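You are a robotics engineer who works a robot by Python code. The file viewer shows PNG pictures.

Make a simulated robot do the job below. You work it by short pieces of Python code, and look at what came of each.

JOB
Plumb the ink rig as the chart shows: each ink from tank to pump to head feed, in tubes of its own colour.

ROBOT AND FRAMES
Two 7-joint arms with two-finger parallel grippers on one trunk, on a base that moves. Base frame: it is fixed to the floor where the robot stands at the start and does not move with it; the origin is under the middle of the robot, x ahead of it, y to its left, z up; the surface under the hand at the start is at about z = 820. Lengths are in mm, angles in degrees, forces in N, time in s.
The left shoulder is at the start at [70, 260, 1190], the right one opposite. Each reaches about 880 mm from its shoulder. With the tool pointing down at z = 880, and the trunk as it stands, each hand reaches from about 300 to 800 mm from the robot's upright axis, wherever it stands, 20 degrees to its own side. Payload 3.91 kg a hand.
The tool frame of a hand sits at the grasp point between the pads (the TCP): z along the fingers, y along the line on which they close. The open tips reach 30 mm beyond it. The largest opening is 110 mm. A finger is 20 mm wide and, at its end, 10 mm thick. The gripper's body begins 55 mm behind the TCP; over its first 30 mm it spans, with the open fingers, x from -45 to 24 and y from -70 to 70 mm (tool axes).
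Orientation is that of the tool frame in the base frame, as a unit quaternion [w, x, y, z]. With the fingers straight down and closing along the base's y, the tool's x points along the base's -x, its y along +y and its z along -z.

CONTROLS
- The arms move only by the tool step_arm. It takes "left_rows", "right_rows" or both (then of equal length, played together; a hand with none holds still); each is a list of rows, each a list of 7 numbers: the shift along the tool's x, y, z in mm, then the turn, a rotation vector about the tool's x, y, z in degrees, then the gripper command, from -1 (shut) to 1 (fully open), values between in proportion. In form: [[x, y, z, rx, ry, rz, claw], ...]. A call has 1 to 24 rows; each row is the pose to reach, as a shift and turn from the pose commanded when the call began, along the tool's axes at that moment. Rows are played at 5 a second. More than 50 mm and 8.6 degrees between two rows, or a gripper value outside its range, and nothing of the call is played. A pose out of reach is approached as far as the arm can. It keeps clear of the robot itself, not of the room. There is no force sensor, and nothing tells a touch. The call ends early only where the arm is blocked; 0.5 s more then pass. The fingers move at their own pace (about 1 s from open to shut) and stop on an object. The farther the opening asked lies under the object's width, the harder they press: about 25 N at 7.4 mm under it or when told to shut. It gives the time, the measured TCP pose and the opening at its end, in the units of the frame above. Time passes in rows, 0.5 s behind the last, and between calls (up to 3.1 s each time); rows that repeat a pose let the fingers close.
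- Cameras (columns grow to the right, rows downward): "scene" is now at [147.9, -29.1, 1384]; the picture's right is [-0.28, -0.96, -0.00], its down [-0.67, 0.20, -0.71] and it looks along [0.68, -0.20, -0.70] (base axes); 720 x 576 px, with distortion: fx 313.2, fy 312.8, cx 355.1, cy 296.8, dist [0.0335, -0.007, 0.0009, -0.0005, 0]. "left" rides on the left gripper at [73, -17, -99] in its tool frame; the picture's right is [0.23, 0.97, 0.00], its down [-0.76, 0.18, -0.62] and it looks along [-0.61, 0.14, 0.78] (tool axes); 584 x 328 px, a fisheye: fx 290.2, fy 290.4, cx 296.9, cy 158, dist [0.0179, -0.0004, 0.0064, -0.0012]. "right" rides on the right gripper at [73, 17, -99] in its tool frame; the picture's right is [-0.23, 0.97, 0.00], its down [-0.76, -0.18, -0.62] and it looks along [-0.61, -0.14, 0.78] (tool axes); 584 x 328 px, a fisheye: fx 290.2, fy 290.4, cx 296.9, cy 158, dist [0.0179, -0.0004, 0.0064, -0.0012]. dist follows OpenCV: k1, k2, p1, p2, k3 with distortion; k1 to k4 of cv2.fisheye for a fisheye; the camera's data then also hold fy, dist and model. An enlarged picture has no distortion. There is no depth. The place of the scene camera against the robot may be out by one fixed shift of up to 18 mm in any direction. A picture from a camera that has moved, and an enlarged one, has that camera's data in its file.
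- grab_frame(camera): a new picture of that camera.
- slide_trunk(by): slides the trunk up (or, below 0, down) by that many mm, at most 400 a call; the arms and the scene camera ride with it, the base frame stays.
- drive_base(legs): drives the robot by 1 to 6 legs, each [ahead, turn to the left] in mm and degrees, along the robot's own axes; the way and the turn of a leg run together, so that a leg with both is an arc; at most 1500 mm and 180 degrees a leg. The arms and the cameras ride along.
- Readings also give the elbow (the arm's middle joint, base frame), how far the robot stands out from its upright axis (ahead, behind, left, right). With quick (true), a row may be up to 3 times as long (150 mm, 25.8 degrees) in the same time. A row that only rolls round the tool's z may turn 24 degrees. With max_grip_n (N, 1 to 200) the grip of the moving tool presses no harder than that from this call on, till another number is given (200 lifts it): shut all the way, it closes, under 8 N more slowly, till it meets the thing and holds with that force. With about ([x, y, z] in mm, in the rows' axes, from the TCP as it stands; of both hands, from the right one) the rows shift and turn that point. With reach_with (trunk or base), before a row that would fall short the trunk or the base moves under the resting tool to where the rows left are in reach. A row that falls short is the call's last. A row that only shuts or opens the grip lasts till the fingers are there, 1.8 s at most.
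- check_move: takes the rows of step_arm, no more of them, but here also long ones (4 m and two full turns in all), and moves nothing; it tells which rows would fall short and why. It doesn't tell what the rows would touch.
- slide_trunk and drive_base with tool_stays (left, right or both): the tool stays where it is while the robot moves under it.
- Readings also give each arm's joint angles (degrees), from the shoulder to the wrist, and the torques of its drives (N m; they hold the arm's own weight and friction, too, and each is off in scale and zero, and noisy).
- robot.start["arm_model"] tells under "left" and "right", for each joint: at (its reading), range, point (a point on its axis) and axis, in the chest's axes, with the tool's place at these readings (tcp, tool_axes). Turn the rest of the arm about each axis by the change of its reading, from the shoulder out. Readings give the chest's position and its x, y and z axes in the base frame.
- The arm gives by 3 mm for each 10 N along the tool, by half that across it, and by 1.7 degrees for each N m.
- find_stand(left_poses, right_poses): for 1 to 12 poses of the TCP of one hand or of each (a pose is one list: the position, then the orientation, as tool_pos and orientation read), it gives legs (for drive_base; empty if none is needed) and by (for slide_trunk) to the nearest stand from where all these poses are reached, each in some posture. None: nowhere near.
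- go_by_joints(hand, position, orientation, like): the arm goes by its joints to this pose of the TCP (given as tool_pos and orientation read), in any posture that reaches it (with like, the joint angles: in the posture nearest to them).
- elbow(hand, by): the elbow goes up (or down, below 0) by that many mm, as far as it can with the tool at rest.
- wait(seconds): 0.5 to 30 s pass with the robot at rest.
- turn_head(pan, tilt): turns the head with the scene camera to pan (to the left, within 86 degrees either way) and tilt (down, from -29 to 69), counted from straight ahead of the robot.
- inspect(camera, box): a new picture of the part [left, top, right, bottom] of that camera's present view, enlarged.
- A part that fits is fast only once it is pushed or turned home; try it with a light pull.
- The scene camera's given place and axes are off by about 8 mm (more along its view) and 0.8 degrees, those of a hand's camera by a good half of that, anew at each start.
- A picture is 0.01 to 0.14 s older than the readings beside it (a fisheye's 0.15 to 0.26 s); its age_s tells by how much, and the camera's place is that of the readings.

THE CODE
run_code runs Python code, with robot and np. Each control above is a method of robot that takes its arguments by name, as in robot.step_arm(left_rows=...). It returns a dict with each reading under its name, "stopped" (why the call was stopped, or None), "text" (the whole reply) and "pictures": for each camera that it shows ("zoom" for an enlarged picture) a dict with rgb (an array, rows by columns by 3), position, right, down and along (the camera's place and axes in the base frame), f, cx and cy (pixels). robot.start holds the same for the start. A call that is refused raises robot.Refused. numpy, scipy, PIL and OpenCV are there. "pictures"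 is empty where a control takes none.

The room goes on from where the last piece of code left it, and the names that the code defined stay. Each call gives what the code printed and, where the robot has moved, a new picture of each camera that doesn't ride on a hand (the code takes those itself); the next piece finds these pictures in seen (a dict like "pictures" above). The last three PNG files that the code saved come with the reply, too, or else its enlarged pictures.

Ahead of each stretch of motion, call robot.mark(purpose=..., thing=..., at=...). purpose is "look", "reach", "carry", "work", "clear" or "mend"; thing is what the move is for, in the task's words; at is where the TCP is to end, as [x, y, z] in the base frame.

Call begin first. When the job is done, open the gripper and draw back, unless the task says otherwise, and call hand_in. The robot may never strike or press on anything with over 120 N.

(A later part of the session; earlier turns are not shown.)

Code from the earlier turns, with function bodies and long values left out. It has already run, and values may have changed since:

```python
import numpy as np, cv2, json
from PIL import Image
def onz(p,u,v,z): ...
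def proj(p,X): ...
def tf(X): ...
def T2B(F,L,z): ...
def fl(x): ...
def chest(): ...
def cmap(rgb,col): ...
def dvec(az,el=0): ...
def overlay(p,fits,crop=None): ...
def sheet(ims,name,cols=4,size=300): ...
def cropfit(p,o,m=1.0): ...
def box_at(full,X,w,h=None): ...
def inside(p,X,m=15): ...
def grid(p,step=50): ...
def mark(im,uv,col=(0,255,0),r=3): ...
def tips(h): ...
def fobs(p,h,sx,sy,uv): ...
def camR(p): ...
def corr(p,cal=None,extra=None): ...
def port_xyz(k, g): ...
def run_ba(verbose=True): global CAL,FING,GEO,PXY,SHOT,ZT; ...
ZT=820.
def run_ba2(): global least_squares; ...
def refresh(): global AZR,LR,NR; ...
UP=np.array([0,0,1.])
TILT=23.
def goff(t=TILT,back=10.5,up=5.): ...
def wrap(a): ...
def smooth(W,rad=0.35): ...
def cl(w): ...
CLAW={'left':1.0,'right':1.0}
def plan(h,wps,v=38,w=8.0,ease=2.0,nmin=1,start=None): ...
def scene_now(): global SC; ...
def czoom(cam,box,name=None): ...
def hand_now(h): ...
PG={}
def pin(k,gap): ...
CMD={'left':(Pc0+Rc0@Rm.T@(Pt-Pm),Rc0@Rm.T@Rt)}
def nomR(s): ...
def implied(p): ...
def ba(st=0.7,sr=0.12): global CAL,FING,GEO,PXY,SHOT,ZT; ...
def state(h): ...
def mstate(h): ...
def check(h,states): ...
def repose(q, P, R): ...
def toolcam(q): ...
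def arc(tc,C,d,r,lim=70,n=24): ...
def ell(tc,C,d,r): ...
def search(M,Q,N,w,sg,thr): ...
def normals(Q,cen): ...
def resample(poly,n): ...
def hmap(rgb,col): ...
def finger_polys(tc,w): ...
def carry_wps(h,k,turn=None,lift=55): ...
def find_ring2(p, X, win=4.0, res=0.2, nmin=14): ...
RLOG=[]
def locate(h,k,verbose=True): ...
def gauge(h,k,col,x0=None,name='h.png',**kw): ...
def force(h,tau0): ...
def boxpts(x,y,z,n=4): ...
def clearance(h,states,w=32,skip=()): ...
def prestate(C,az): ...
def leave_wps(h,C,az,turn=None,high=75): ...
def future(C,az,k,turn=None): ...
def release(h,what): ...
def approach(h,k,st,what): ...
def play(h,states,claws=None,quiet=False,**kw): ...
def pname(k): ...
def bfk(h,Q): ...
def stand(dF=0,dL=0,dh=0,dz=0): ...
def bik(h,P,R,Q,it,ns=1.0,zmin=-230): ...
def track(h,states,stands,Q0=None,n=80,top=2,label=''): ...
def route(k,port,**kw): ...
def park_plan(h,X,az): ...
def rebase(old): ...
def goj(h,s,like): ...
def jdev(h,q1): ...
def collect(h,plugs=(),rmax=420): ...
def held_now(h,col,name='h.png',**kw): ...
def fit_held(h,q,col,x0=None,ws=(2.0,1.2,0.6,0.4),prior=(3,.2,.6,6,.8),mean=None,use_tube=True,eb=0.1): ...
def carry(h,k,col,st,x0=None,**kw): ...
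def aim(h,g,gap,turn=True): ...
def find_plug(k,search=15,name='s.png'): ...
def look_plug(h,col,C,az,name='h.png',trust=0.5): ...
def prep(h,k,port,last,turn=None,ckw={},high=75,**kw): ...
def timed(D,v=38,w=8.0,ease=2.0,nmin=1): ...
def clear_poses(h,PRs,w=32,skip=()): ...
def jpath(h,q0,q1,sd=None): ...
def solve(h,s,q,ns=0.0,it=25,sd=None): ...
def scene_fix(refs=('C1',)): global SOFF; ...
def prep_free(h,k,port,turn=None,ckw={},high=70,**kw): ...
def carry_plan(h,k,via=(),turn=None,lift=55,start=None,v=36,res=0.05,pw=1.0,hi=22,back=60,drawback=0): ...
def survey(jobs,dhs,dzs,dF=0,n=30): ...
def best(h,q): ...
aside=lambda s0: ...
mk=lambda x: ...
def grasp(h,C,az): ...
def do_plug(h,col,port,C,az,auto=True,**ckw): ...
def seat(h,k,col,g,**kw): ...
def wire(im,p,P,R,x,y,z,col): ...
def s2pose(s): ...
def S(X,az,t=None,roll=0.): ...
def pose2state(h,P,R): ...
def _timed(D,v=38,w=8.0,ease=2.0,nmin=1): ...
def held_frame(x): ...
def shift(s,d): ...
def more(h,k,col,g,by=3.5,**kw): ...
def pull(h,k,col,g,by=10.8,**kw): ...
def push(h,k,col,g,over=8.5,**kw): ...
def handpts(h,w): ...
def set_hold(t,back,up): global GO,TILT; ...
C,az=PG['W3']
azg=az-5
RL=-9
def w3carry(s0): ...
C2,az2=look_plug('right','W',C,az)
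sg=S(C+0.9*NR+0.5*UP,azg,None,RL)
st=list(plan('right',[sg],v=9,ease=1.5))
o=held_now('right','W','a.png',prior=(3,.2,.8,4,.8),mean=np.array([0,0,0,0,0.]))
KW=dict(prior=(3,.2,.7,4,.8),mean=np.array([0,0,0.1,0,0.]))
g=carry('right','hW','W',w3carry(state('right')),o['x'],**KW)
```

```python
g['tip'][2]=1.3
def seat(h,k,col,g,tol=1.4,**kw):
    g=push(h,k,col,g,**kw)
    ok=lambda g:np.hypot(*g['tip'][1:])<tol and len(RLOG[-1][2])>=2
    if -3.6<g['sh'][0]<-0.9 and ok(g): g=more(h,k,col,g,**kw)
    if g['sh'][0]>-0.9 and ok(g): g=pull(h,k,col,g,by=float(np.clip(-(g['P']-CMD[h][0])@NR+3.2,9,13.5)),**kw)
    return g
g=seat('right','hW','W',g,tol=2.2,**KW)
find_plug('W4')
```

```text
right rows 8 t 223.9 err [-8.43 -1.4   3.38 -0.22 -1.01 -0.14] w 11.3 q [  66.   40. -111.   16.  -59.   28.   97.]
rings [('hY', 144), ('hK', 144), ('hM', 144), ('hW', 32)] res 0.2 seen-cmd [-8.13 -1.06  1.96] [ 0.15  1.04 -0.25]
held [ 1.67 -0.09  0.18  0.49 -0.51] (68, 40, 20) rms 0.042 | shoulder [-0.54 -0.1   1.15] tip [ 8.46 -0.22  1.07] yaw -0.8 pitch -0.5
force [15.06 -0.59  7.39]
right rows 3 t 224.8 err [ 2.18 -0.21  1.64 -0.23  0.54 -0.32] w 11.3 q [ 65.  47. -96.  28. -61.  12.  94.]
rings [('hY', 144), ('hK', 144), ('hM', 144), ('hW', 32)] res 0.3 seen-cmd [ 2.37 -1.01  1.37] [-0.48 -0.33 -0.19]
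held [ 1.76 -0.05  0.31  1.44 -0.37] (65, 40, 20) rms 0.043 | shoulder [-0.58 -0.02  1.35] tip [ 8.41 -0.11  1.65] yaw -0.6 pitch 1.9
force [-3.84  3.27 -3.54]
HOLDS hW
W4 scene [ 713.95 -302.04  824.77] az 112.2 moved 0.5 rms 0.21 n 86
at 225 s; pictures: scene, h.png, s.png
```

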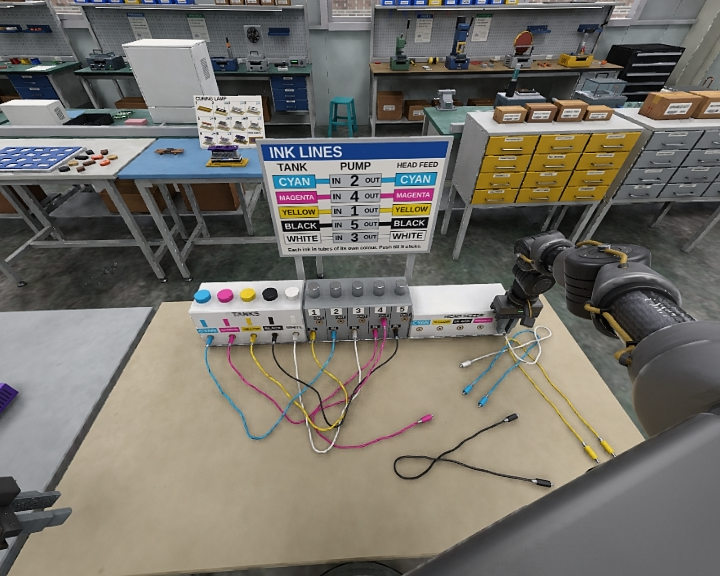

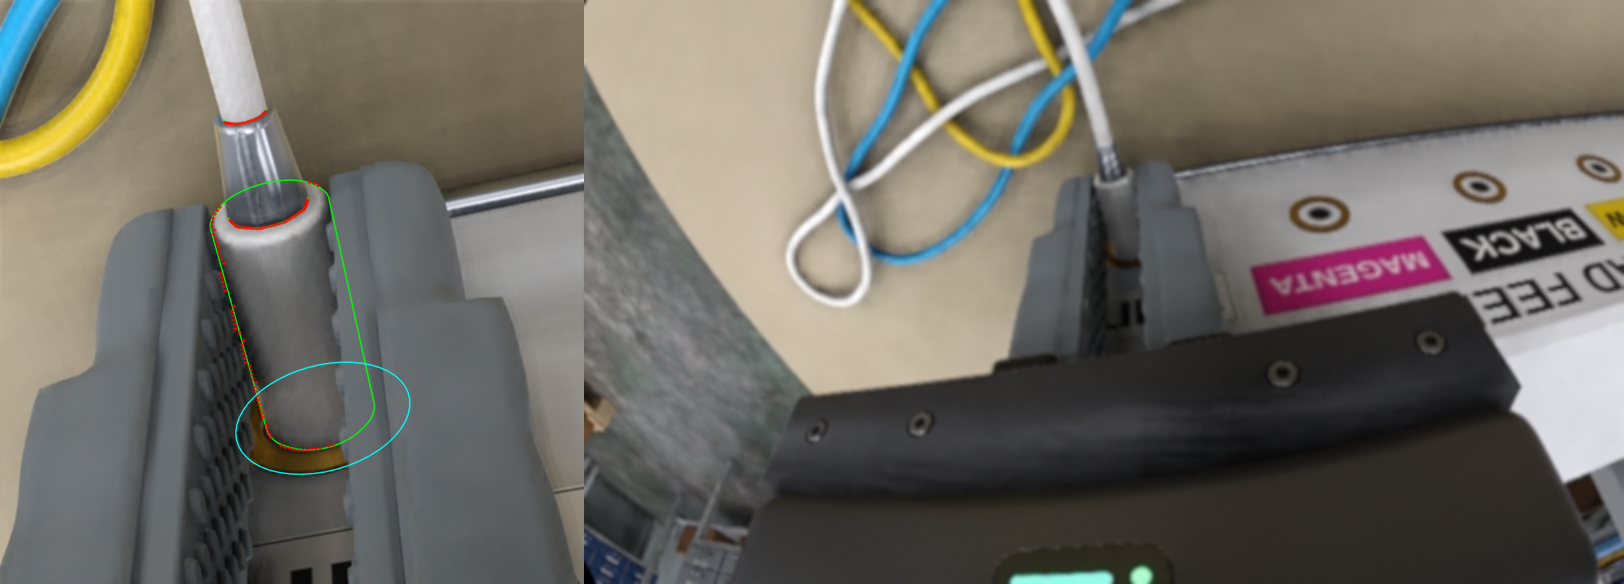

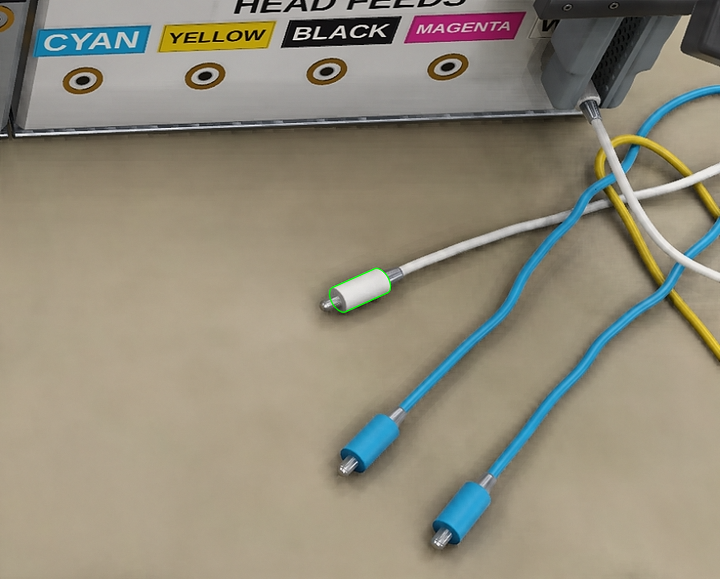

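```python
set_hold(23,10.5,5)
def leave_wps(h,C,az,turn=None,high=75):
    s0=state(h);az1=s0[3]+(wrap(az-s0[3]) if turn is None else turn+wrap(az-s0[3]-turn))
    return [S(s0[:3]+28*UP-14*NR,s0[3],s0[4]),S(s0[:3]+45*UP-85*NR,s0[3]+0.12*(az1-s0[3]),(s0[4]+TILT)/2),S(C+high*UP-20*dvec(az1)-12*NR,az1),prestate(C,az1)]
W4kw=dict(lift=45,hi=14,res=.1,pw=1.2,back=50,via=[T2B(690,-170,905)])
st,ok=prep('right','W4','O3','hW',high=65,ckw=W4kw)
print(clearance('right',st,28),clearance('right',[S(*PG['W4'])],28))
if ok:
    release('right','white plug in the white head feed port')
    C,az=approach('right','W4',st,'second white tube, second plug')
```

```text
19 {'fing-rig': (13.6, 0), 'fing-table': (25.0, 18), 'fing-plug': (175.2, 18), 'body-rig': (18.7, 18), 'body-table': (96.4, 18), 'body-plug': (193.0, 18)}
every row is in reach | every row is in reach
{'fing-rig': (13.6, 0), 'fing-table': (25.0, 18), 'fing-plug': (7.3, 0), 'body-rig': (18.7, 18), 'body-table': (96.4, 18), 'body-plug': (46.0, 18)} {'fing-rig': (53.4, 0), 'fing-table': (1.0, 0), 'fing-plug': (93.3, 0), 'body-rig': (17.9, 0), 'body-table': (72.4, 0), 'body-plug': (23.8, 0)}
right rows 19 t 229.6 err [ 0.66 -0.64  0.11 -0.12  0.    0.06] w 28.2 q [  63.   53. -100.   51.  -56.   29.   -2.]
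hand cam: along 3.57 side -0.63 daz 0.3 rms 0.18 n 86 best-cmd [ 0.2  -0.39  0.1 ]
at 230 s; pictures: scene, h.png
```

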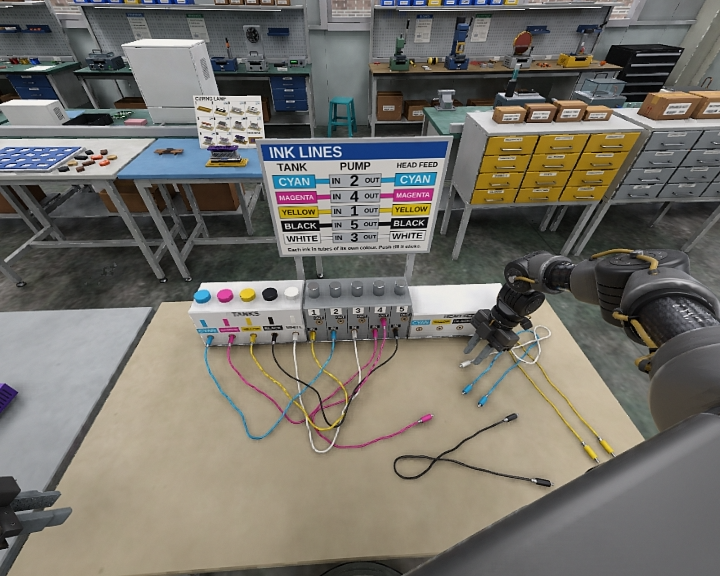

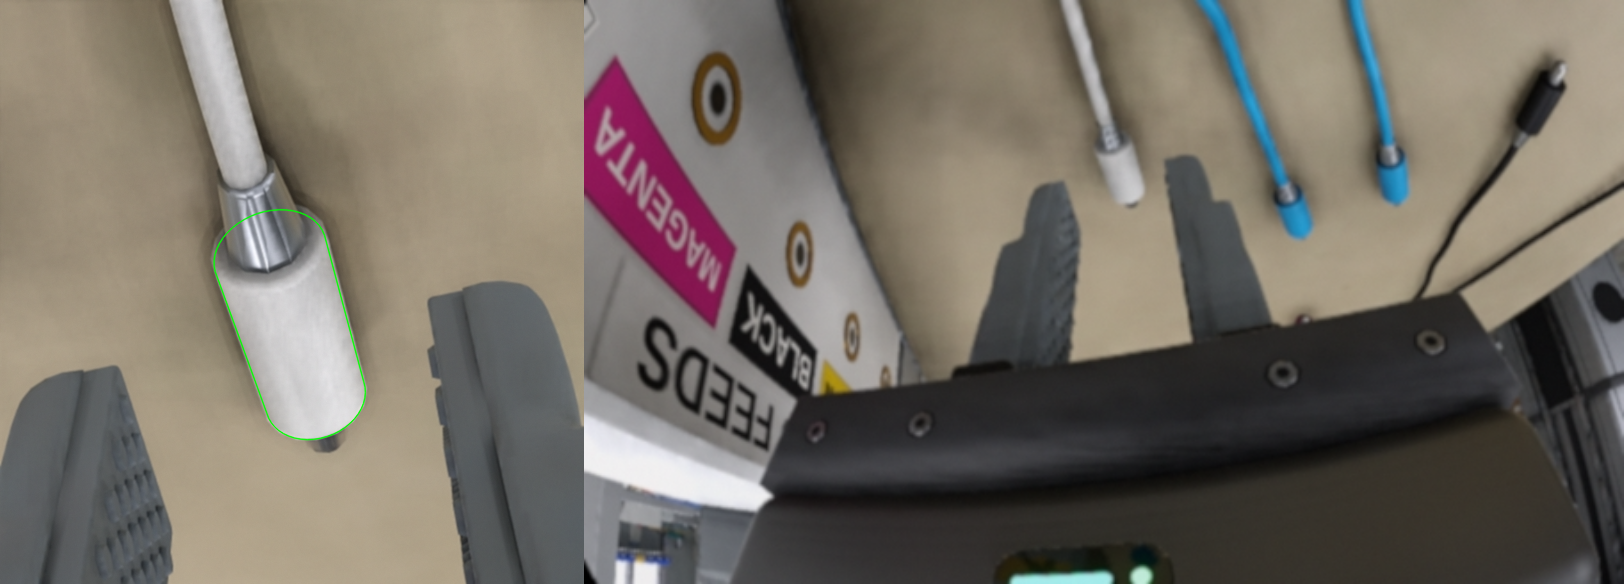

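```python
g=do_plug('right','W','O3',C,az,auto=False,v=26,**W4kw)
czoom('scene',[400,300,580,420],'b.png')
```

```text
right rows 6 t 231.4 err [ 0.09 -0.45  1.22 -0.34  0.    0.06] w 10.7 q [ 60.  51. -99.  48. -54.  30.  -2.]
held [-0.82 -0.09  0.68  0.81 -0.11] (64, 37, 20) rms 0.036
20 {'fing-rig': (21.1, 19), 'fing-table': (7.0, 0), 'fing-plug': (33.0, 13), 'body-rig': (19.6, 0), 'body-table': (78.4, 0), 'body-plug': (30.0, 0)}
right rows 20 t 235.8 err [ 1.46 -0.95  1.58  0.06 -0.12 -0.04] w 10.7 q [ 63.  28. -77.  76. -70. -43. 146.]
rings [('I1', 92), ('O1', 144), ('I2', 58), ('O2', 144), ('I3', 100), ('O3', 46), ('I4', 62), ('O4', 62), ('I5', 46), ('O5', 144), ('hC', 144)] res 1.5 seen-cmd [-0.01 -1.72  0.75] [0.08 0.24 0.29]
held [-1.12 -0.05  0.67  1.5   0.11] (63, 40, 19) rms 0.054 | shoulder [-17.25  -1.23   2.15] tip [-8.25 -1.17  2.35] yaw 0.4 pitch 1.3
at 239 s; pictures: scene, a.png, h.png, b.png
```

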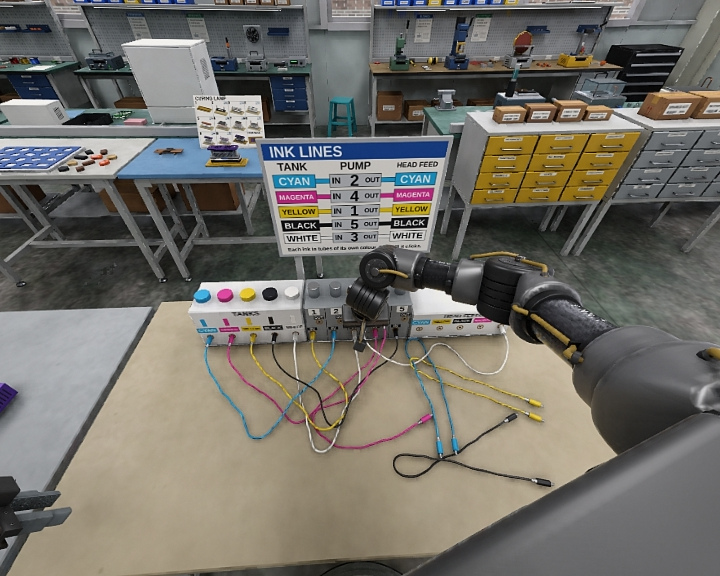

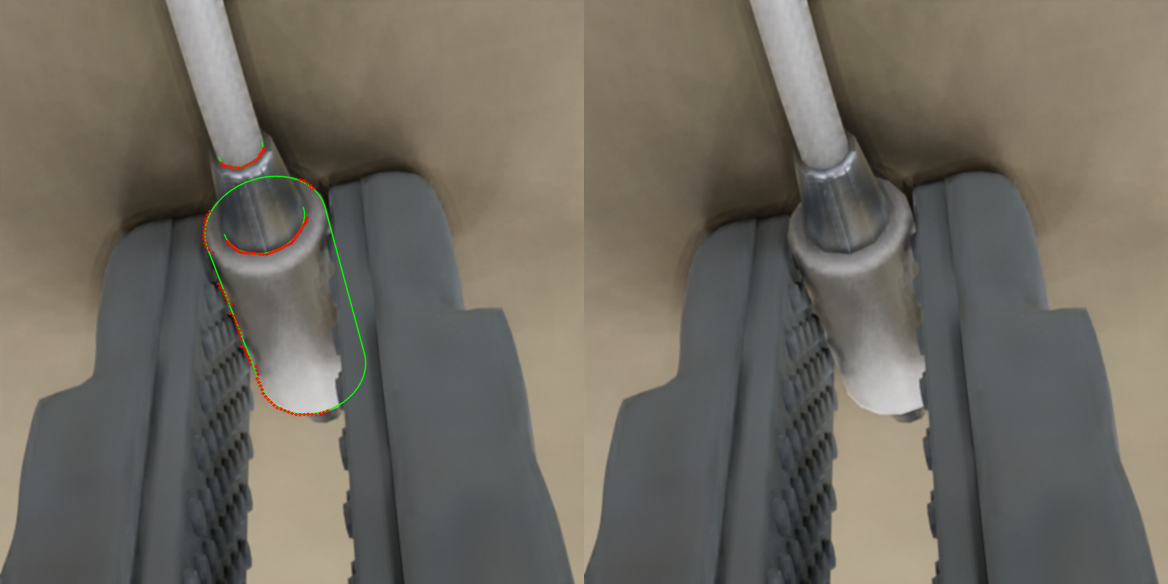

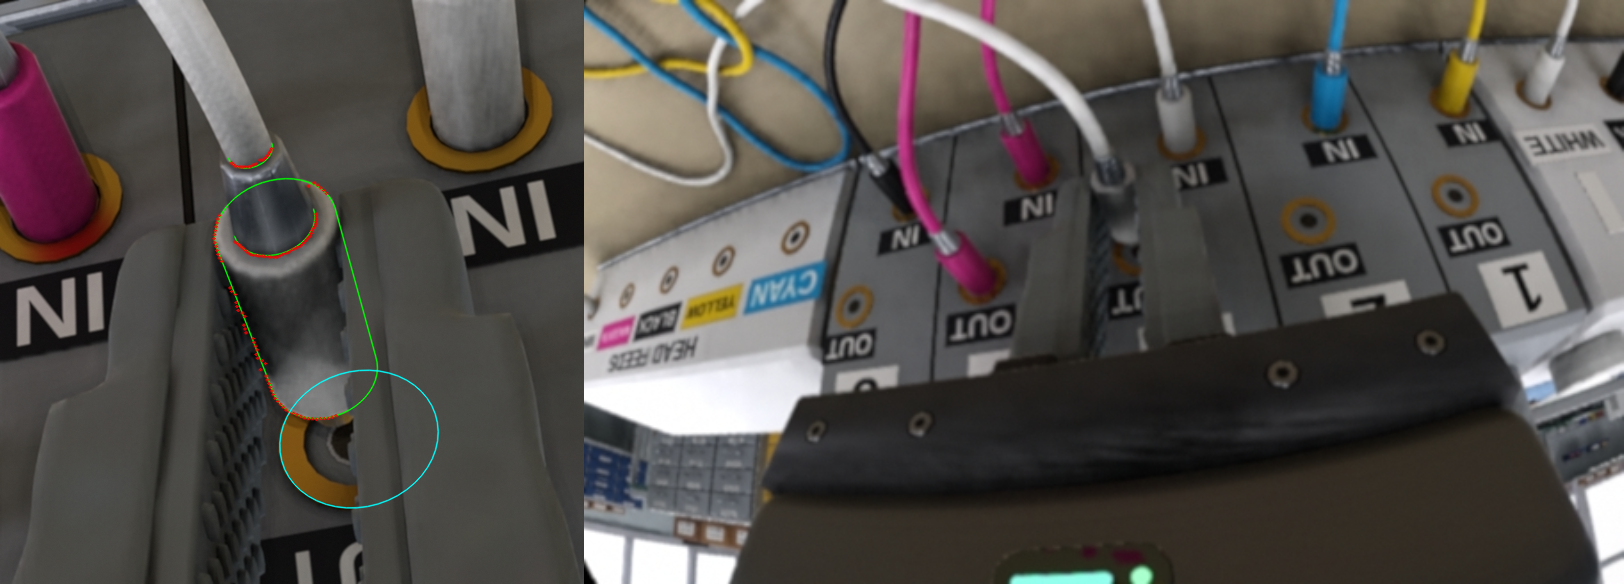

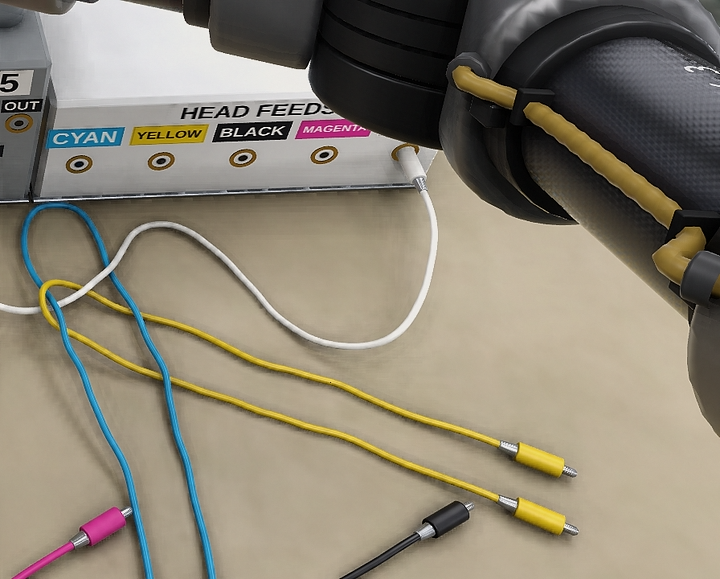

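```python
g['tip'][2]-=0.8
g=seat('right','O3','W',g,tol=1.9)
Sn=scene_now()
for k,(u,v),a_ in [('C3',(440,449),-172),('C4',(455,446),-170),('Y3',(535,416),-110),('Y4',(535,403),-110),('M4',(426,419),-60),('K4',(512,417),-70),('K3',(543,482),-95)]:
    PG[k]=(onz(Sn,u,v,ZT+6),AZR+a_);find_plug(k)
czoom('scene',[385,400,505,490],'a.png');czoom('scene',[385,325,475,400],'b.png');Image.open('h.png').save('c.png')
```

```text
right rows 8 t 240.6 err [-7.38 -0.15  1.4   0.15 -1.14 -0.37] w 10.7 q [ 64.  26. -77.  69. -68. -40. 140.]
rings [('O1', 144), ('I2', 62), ('O2', 144), ('I3', 100), ('O3', 28), ('I4', 60), ('O4', 64), ('I5', 70), ('O5', 144), ('hC', 144)] res 0.6 seen-cmd [-8.35 -1.4   0.77] [0.05 0.98 0.29]
held [-0.74 -0.03  0.63  5.06  0.15] (65, 40, 20) rms 0.053 | shoulder [0.21 0.17 1.1 ] tip [9.18 0.25 1.74] yaw 0.5 pitch 4.1
force [14.41  2.02  2.42]
right rows 3 t 241.5 err [ 3.22 -0.36  0.66 -0.08  0.47 -0.03] w 10.7 q [ 63.  27. -77.  72. -67. -42. 142.]
rings [('I1', 92), ('O1', 144), ('I2', 58), ('O2', 144), ('I3', 100), ('O3', 28), ('I4', 58), ('O4', 62), ('I5', 72), ('O5', 144), ('hC', 144)] res 1.3 seen-cmd [ 2.74 -1.33  0.4 ] [-0.18 -0.16  0.05]
held [-0.67 -0.02  0.65  4.24  0.04] (65, 40, 20) rms 0.045 | shoulder [0.32 0.2  1.06] tip [9.3  0.21 1.76] yaw 0.1 pitch 4.5
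force [-5.09  0.29 -1.87]
HOLDS O3
C3 scene [ 496.33 -173.05  824.77] az 174.4 moved 3.0 rms 0.07 n 86
C4 scene [ 500.68 -209.14  824.77] az 172.8 moved 2.5 rms 0.02 n 85
Y3 scene [ 557.99 -418.98  824.77] az -120.0 moved 4.2 rms 0.10 n 80
Y4 scene [ 594.18 -434.41  824.77] az -118.5 moved 5.7 rms 0.12 n 79
M4 scene [ 564.87 -155.77  824.77] az -62.9 moved 2.3 rms 0.08 n 81
K4 scene [ 557.35 -364.42  824.77] az -66.3 moved 2.4 rms 0.15 n 80
K3 scene [ 418.39 -371.96  824.77] az -102.8 moved 0.6 rms 0.07 n 83
at 242 s; pictures: scene, a.png, b.png, c.png
```

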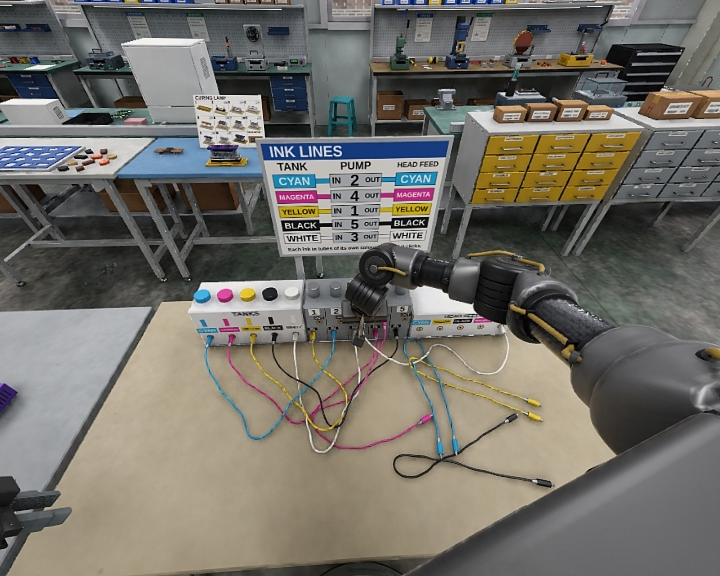

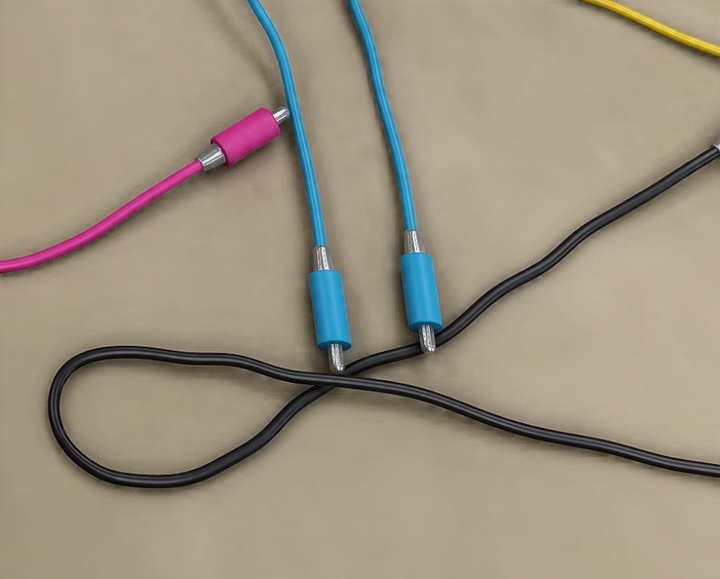

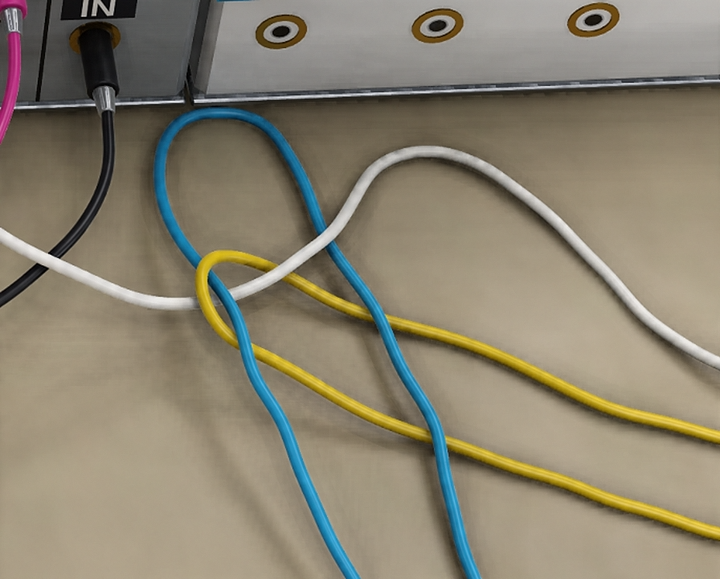

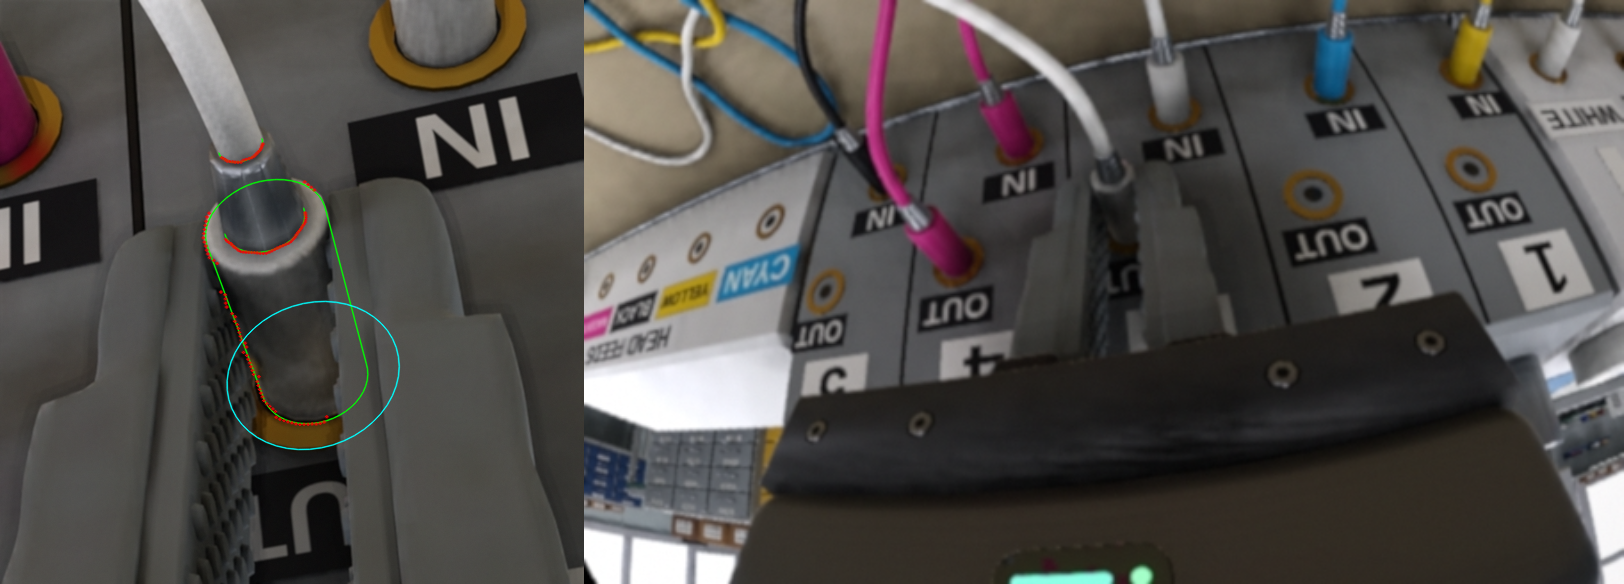

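```python
C3kw=dict(lift=70,hi=16,res=.1,pw=1.0,back=55,via=[T2B(560,-70,935)],turn=-174)
st,ok=prep('right','C3','O2','O3',turn=174,high=65,ckw=C3kw,w=8.3)
```

```text
26 {'fing-rig': (11.0, 0), 'fing-table': (25.0, 25), 'fing-plug': (29.6, 0), 'body-rig': (13.9, 0), 'body-table': (96.4, 25), 'body-plug': (76.9, 0)}
every row is in reach | every row is in reach
at 242 s; pictures: scene
```

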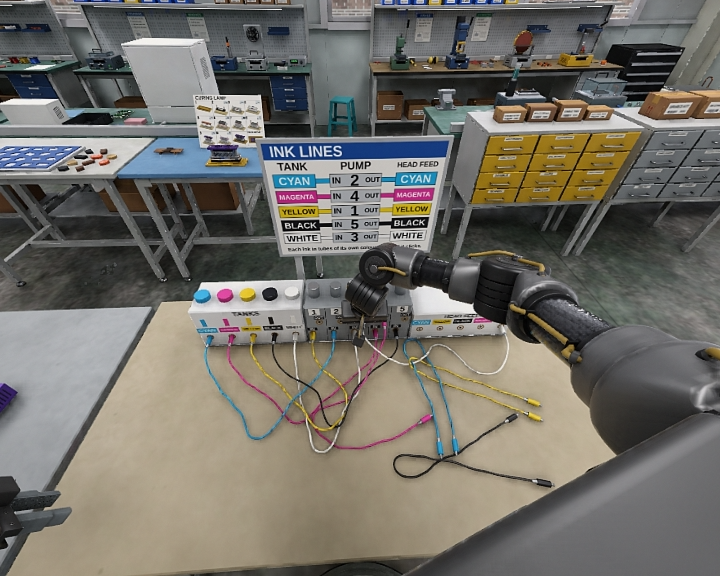

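```python
release('right','white plug in pump 3 OUT'); C,az=approach('right','C3',st,'second cyan tube, first plug'); print(C,az,tf(C))
```

```text
right rows 26 t 248.4 err [ 0.49 -0.15  0.34 -0.12  0.11 -0.02] w 27.8 q [ 59.  49. -97. 100. -69.  -3. -17.]
hand cam: along -1.79 side -1.05 daz -0.1 rms 0.10 n 83 best-cmd [ 0.26 -0.11  0.18]
[ 406.13 -334.26  824.59] 153.6051418882874 [ 497.05 -172.09  824.59]
at 248 s; pictures: scene, h.png
```

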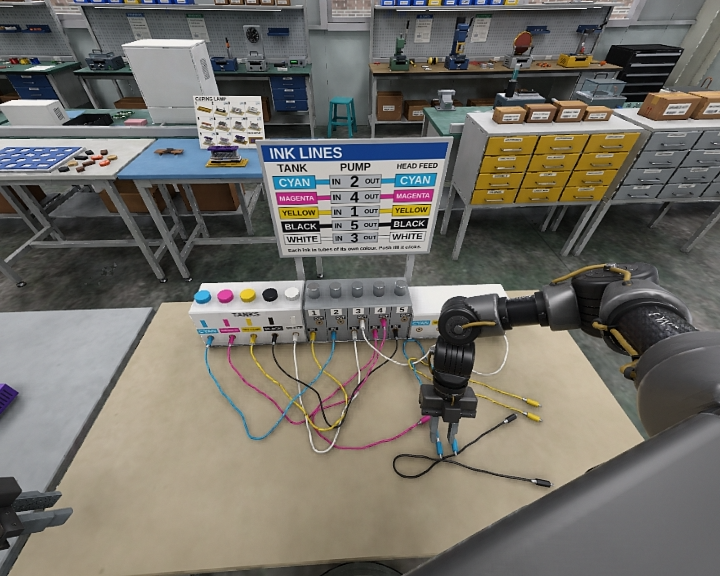

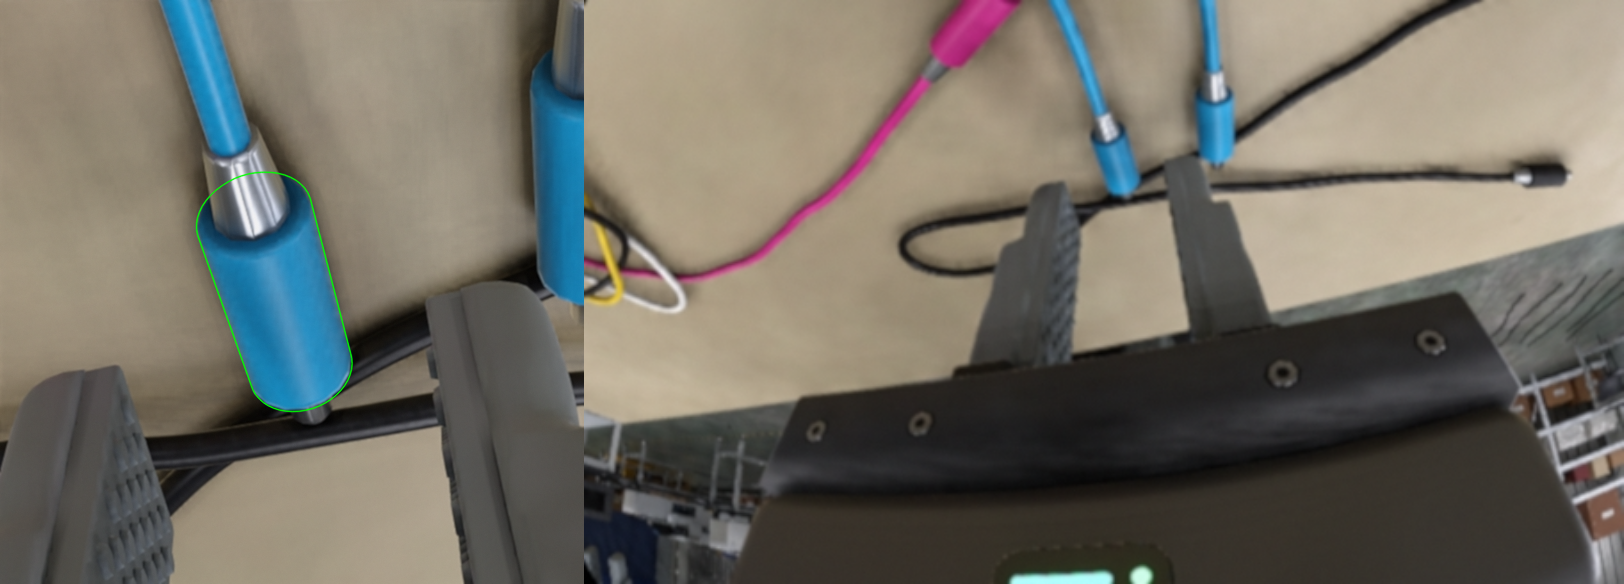

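```python
import inspect
def footprint(h,C,az,w=28,name='fp.png'):
    H=hand_now(h);B=best(h,H);p=repose(czoom(h,box_at(repose(H,*B),C,170)),*B)
    P_,R_=s2pose(S(C,az));im=np.ascontiguousarray(p['rgb']).copy()
    for sg in (1,-1):
        for zz,colr in ((30,(255,0,0)),(20,(255,255,0))):
            q=np.array([P_+R_@np.array([x,sg*y,zz]) for x,y in ((-10,w/2),(10,w/2),(10,w/2+10),(-10,w/2+10))])
            if sg==1: print(zz,np.round(q[:,2]-ZT,1))
            q[:,2]=ZT+3
            cv2.polylines(im,[proj(p,q).astype(np.int32)],True,colr,1)
    Image.fromarray(im).resize((900,900*im.shape[0]//im.shape[1])).save(name)
footprint('right',C,az)
```

```text
30 [8.6 0.8 0.8 8.6]
20 [17.8 10.  10.  17.8]
at 248 s; pictures: fp.png
```

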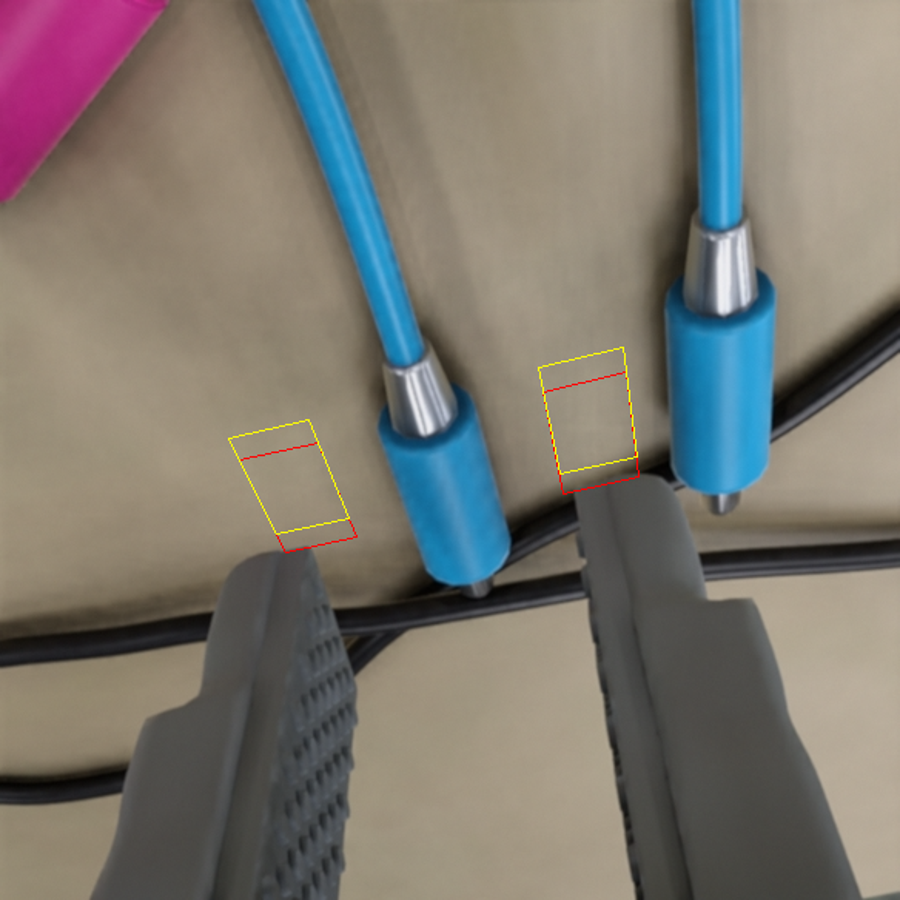

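```python
g=do_plug('right','C','O2',C,az,v=34,**C3kw)
```

```text
right rows 6 t 250.1 err [ 0.2  -0.06  1.71  0.07  0.12 -0.05] w 10.7 q [ 56.  48. -98.  98. -67.  -4. -18.]
held [-0.04 -0.3   0.74  0.86  0.12] (73, 37, 17) rms 0.045
27 {'fing-rig': (21.1, 26), 'fing-table': (9.0, 0), 'fing-plug': (37.0, 26), 'body-rig': (22.1, 26), 'body-table': (80.4, 0), 'body-plug': (74.7, 26)}
right rows 27 t 256.2 err [ 0.52  0.92 -0.9  -0.05 -0.01 -0.  ] w 10.7 q [ 64.  19. -78.  67. -69. -44. 146.]
rings [('tW', 100), ('I1', 103), ('O1', 144), ('I2', 64), ('O2', 50), ('I3', 100), ('O3', 100), ('I4', 64), ('O4', 62), ('I5', 74), ('O5', 144)] res 2.8 seen-cmd [-0.62 -0.53 -0.7 ] [-0.09  0.08 -0.01]
held [ 0.13 -0.05  0.33  0.54 -0.14] (52, 36, 8) rms 0.046 | shoulder [-16.51  -0.27   0.24] tip [-7.51 -0.29  0.32] yaw -0.2 pitch 0.5
right rows 7 t 258.1 err [-8.83  0.95  0.27  0.04 -1.14 -0.34] w 10.7 q [ 65.  17. -78.  60. -67. -40. 140.]
rings [('tW', 100), ('I1', 101), ('O1', 144), ('I2', 64), ('I3', 98), ('O3', 100), ('I4', 62), ('O4', 62), ('I5', 74), ('O5', 144)] res 0.6 seen-cmd [-9.27 -0.39 -0.32] [0.02 1.03 0.07]
held [ 0.16  0.    0.21  3.65 -0.1 ] (51, 36, 20) rms 0.032 | shoulder [-0.56  0.16  0.46] tip [8.43 0.16 0.88] yaw -0.0 pitch 2.7
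force [16.66  2.81  1.62]
right rows 3 t 259.0 err [ 3.79  1.06  0.5  -0.19  0.36 -0.02] w 10.7 q [ 65.  18. -78.  64. -67. -43. 142.]
rings [('tW', 100), ('I1', 102), ('O1', 144), ('I2', 64), ('I3', 100), ('O3', 100), ('I4', 62), ('O4', 62), ('I5', 76), ('O5', 144)] res 0.4 seen-cmd [ 2.88 -0.31 -0.34] [-0.27 -0.04 -0.19]
held [ 0.08 -0.02  0.27  1.56 -0.17] (51, 36, 20) rms 0.030 | shoulder [-0.44  0.13  0.53] tip [8.56 0.07 0.8 ] yaw -0.4 pitch 1.7
force [-5.65  0.2  -0.29]
HOLDS O2
at 259 s; pictures: scene, a.png, b.png, h.png
```

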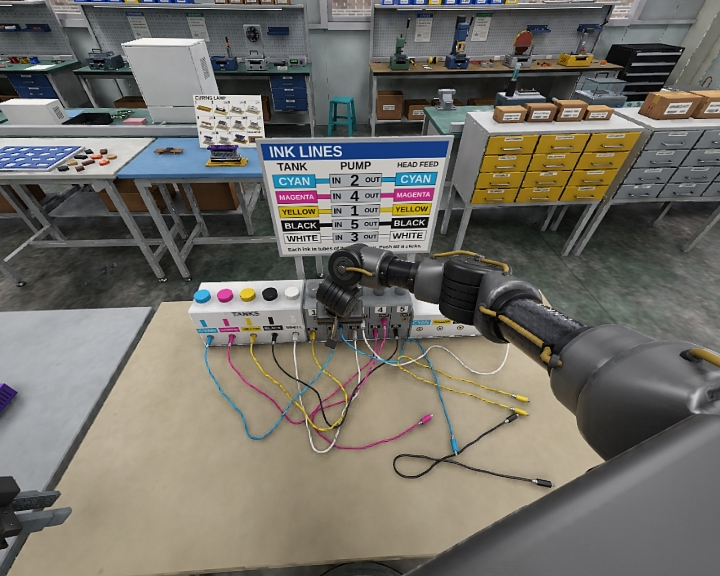

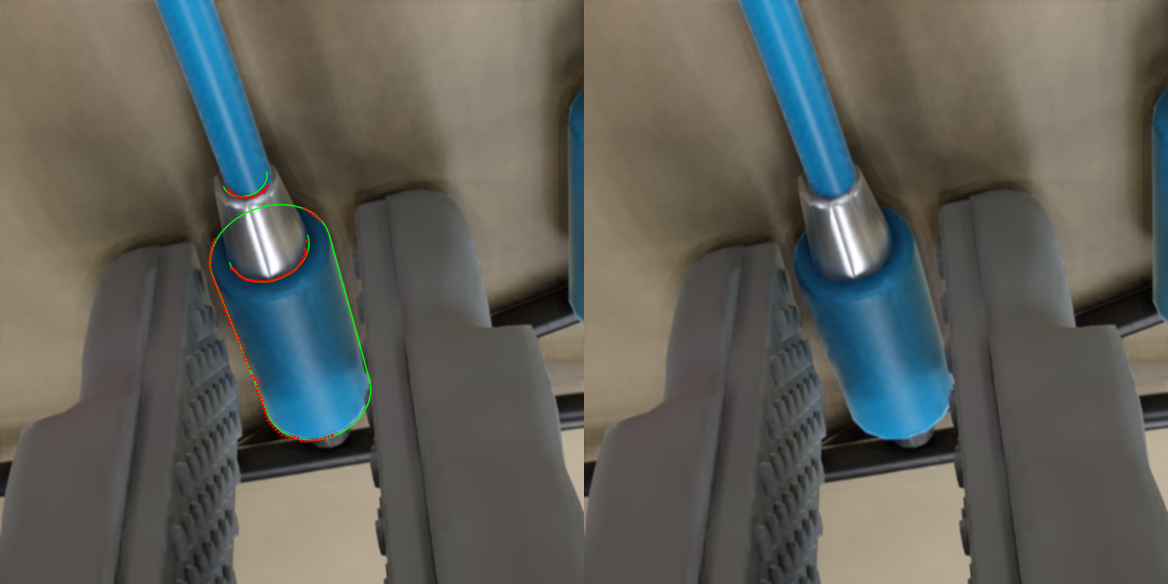

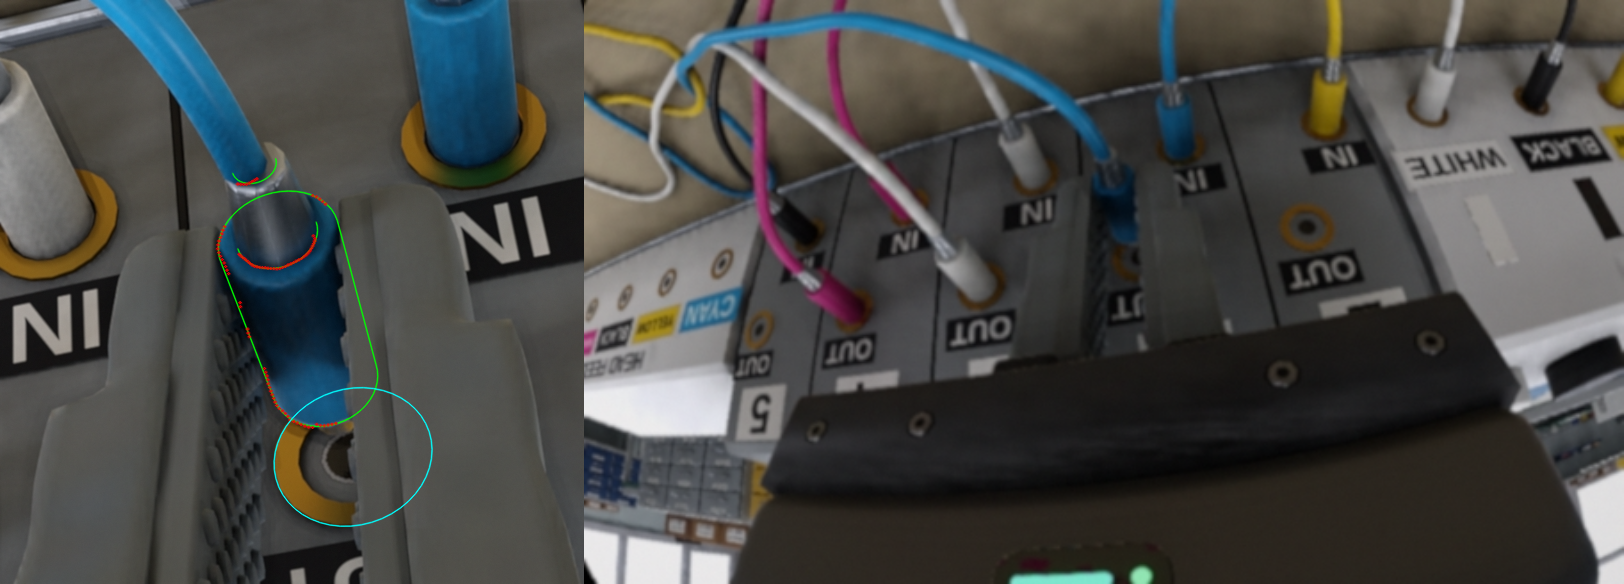

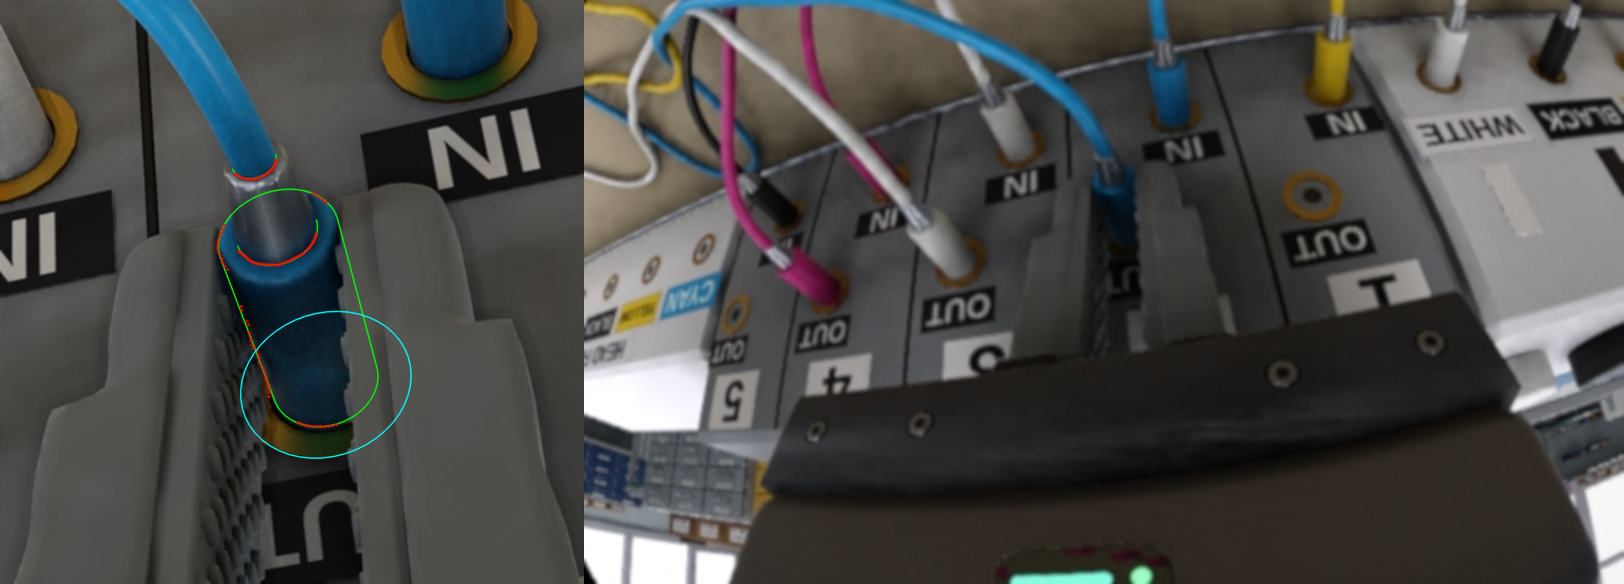

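```python
Sn=scene_now();czoom('scene',[350,300,570,490],'z.png')
for k in ('C4','M4','K4','K3','Y3','Y4'):
    try: find_plug(k)
    except Exception as e: print(k,e)
    print(k,np.round(tf(PG[k][0]),1),round(wrap(PG[k][1]-AZR),1))
```

```text
C4 scene [ 501.4  -207.35  824.77] az 176.1 moved 1.9 rms 0.02 n 86
C4 [ 501.4 -207.3  824.8] 176.1
M4 scene [ 564.66 -155.81  824.77] az -62.9 moved 0.2 rms 0.09 n 79
M4 [ 564.7 -155.8  824.8] -62.9
K4 scene [ 559.41 -368.66  824.77] az -66.3 moved 4.7 rms 0.18 n 68
K4 [ 559.4 -368.7  824.8] -66.3
K3 scene [ 418.55 -371.88  824.77] az -102.8 moved 0.2 rms 0.09 n 83
K3 [ 418.6 -371.9  824.8] -102.8
Y3 scene [ 568.62 -399.45  824.77] az -115.0 moved 22.2 rms 0.08 n 43
Y3 [ 568.6 -399.5  824.8] -115.0
Y4 scene [ 602.98 -417.01  824.77] az -114.5 moved 19.5 rms 0.02 n 40
Y4 [ 603.  -417.   824.8] -114.5
at 259 s; pictures: z.png, s.png
```

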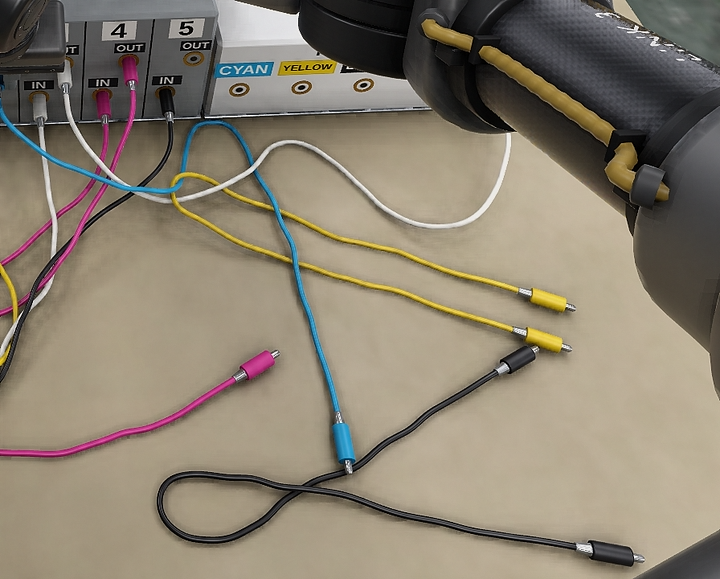

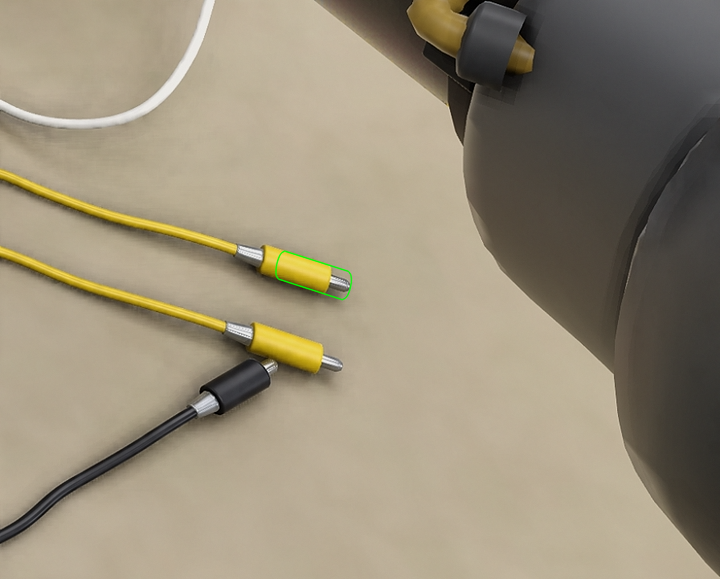

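```python
C4kw=dict(lift=65,hi=22,res=.1,pw=1.0,back=60,via=[T2B(590,-225,915)],turn=-176)
st,ok=prep('right','C4','hC','O2',turn=176,high=65,ckw=C4kw,w=8.3);print(ok)
s0=S(*PG['C4']);s0[3]=st[-1][3];cp=carry_plan('right','hC',start=s0,**C4kw);print(len(cp),clearance('right',cp,11))
```

```text
26 {'fing-rig': (12.7, 0), 'fing-table': (25.0, 25), 'fing-plug': (28.9, 0), 'body-rig': (16.0, 0), 'body-table': (96.4, 25), 'body-plug': (78.8, 0)}
every row is in reach | every row is in reach
True
27 {'fing-rig': (21.1, 26), 'fing-table': (9.7, 0), 'fing-plug': (46.3, 26), 'body-rig': (23.7, 26), 'body-table': (81.0, 0), 'body-plug': (56.8, 26)}
at 259 s; pictures: scene
```

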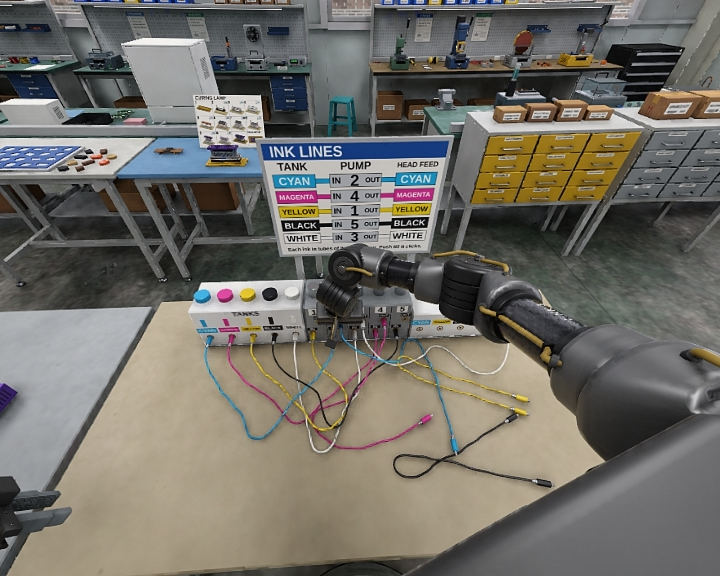

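```python
release('right','cyan plug in pump 2 OUT'); C,az=approach('right','C4',st,'second cyan tube, other plug'); print(tf(C),wrap(az-AZR));footprint('right',C,az)
```

```text
right rows 26 t 265.6 err [-1.17  0.44  0.17 -0.24 -0.19 -0.05] w 27.6 q [  62.   53. -103.  101.  -66.   -1.  -21.]
hand cam: along 2.82 side -1.73 daz -0.7 rms 0.12 n 82 best-cmd [-0.44  0.21  0.31]
[ 500.45 -205.55  824.45] 175.6130795192289
30 [8.5 0.7 0.7 8.5]
20 [17.7  9.9  9.9 17.7]
at 266 s; pictures: scene, h.png, fp.png
```

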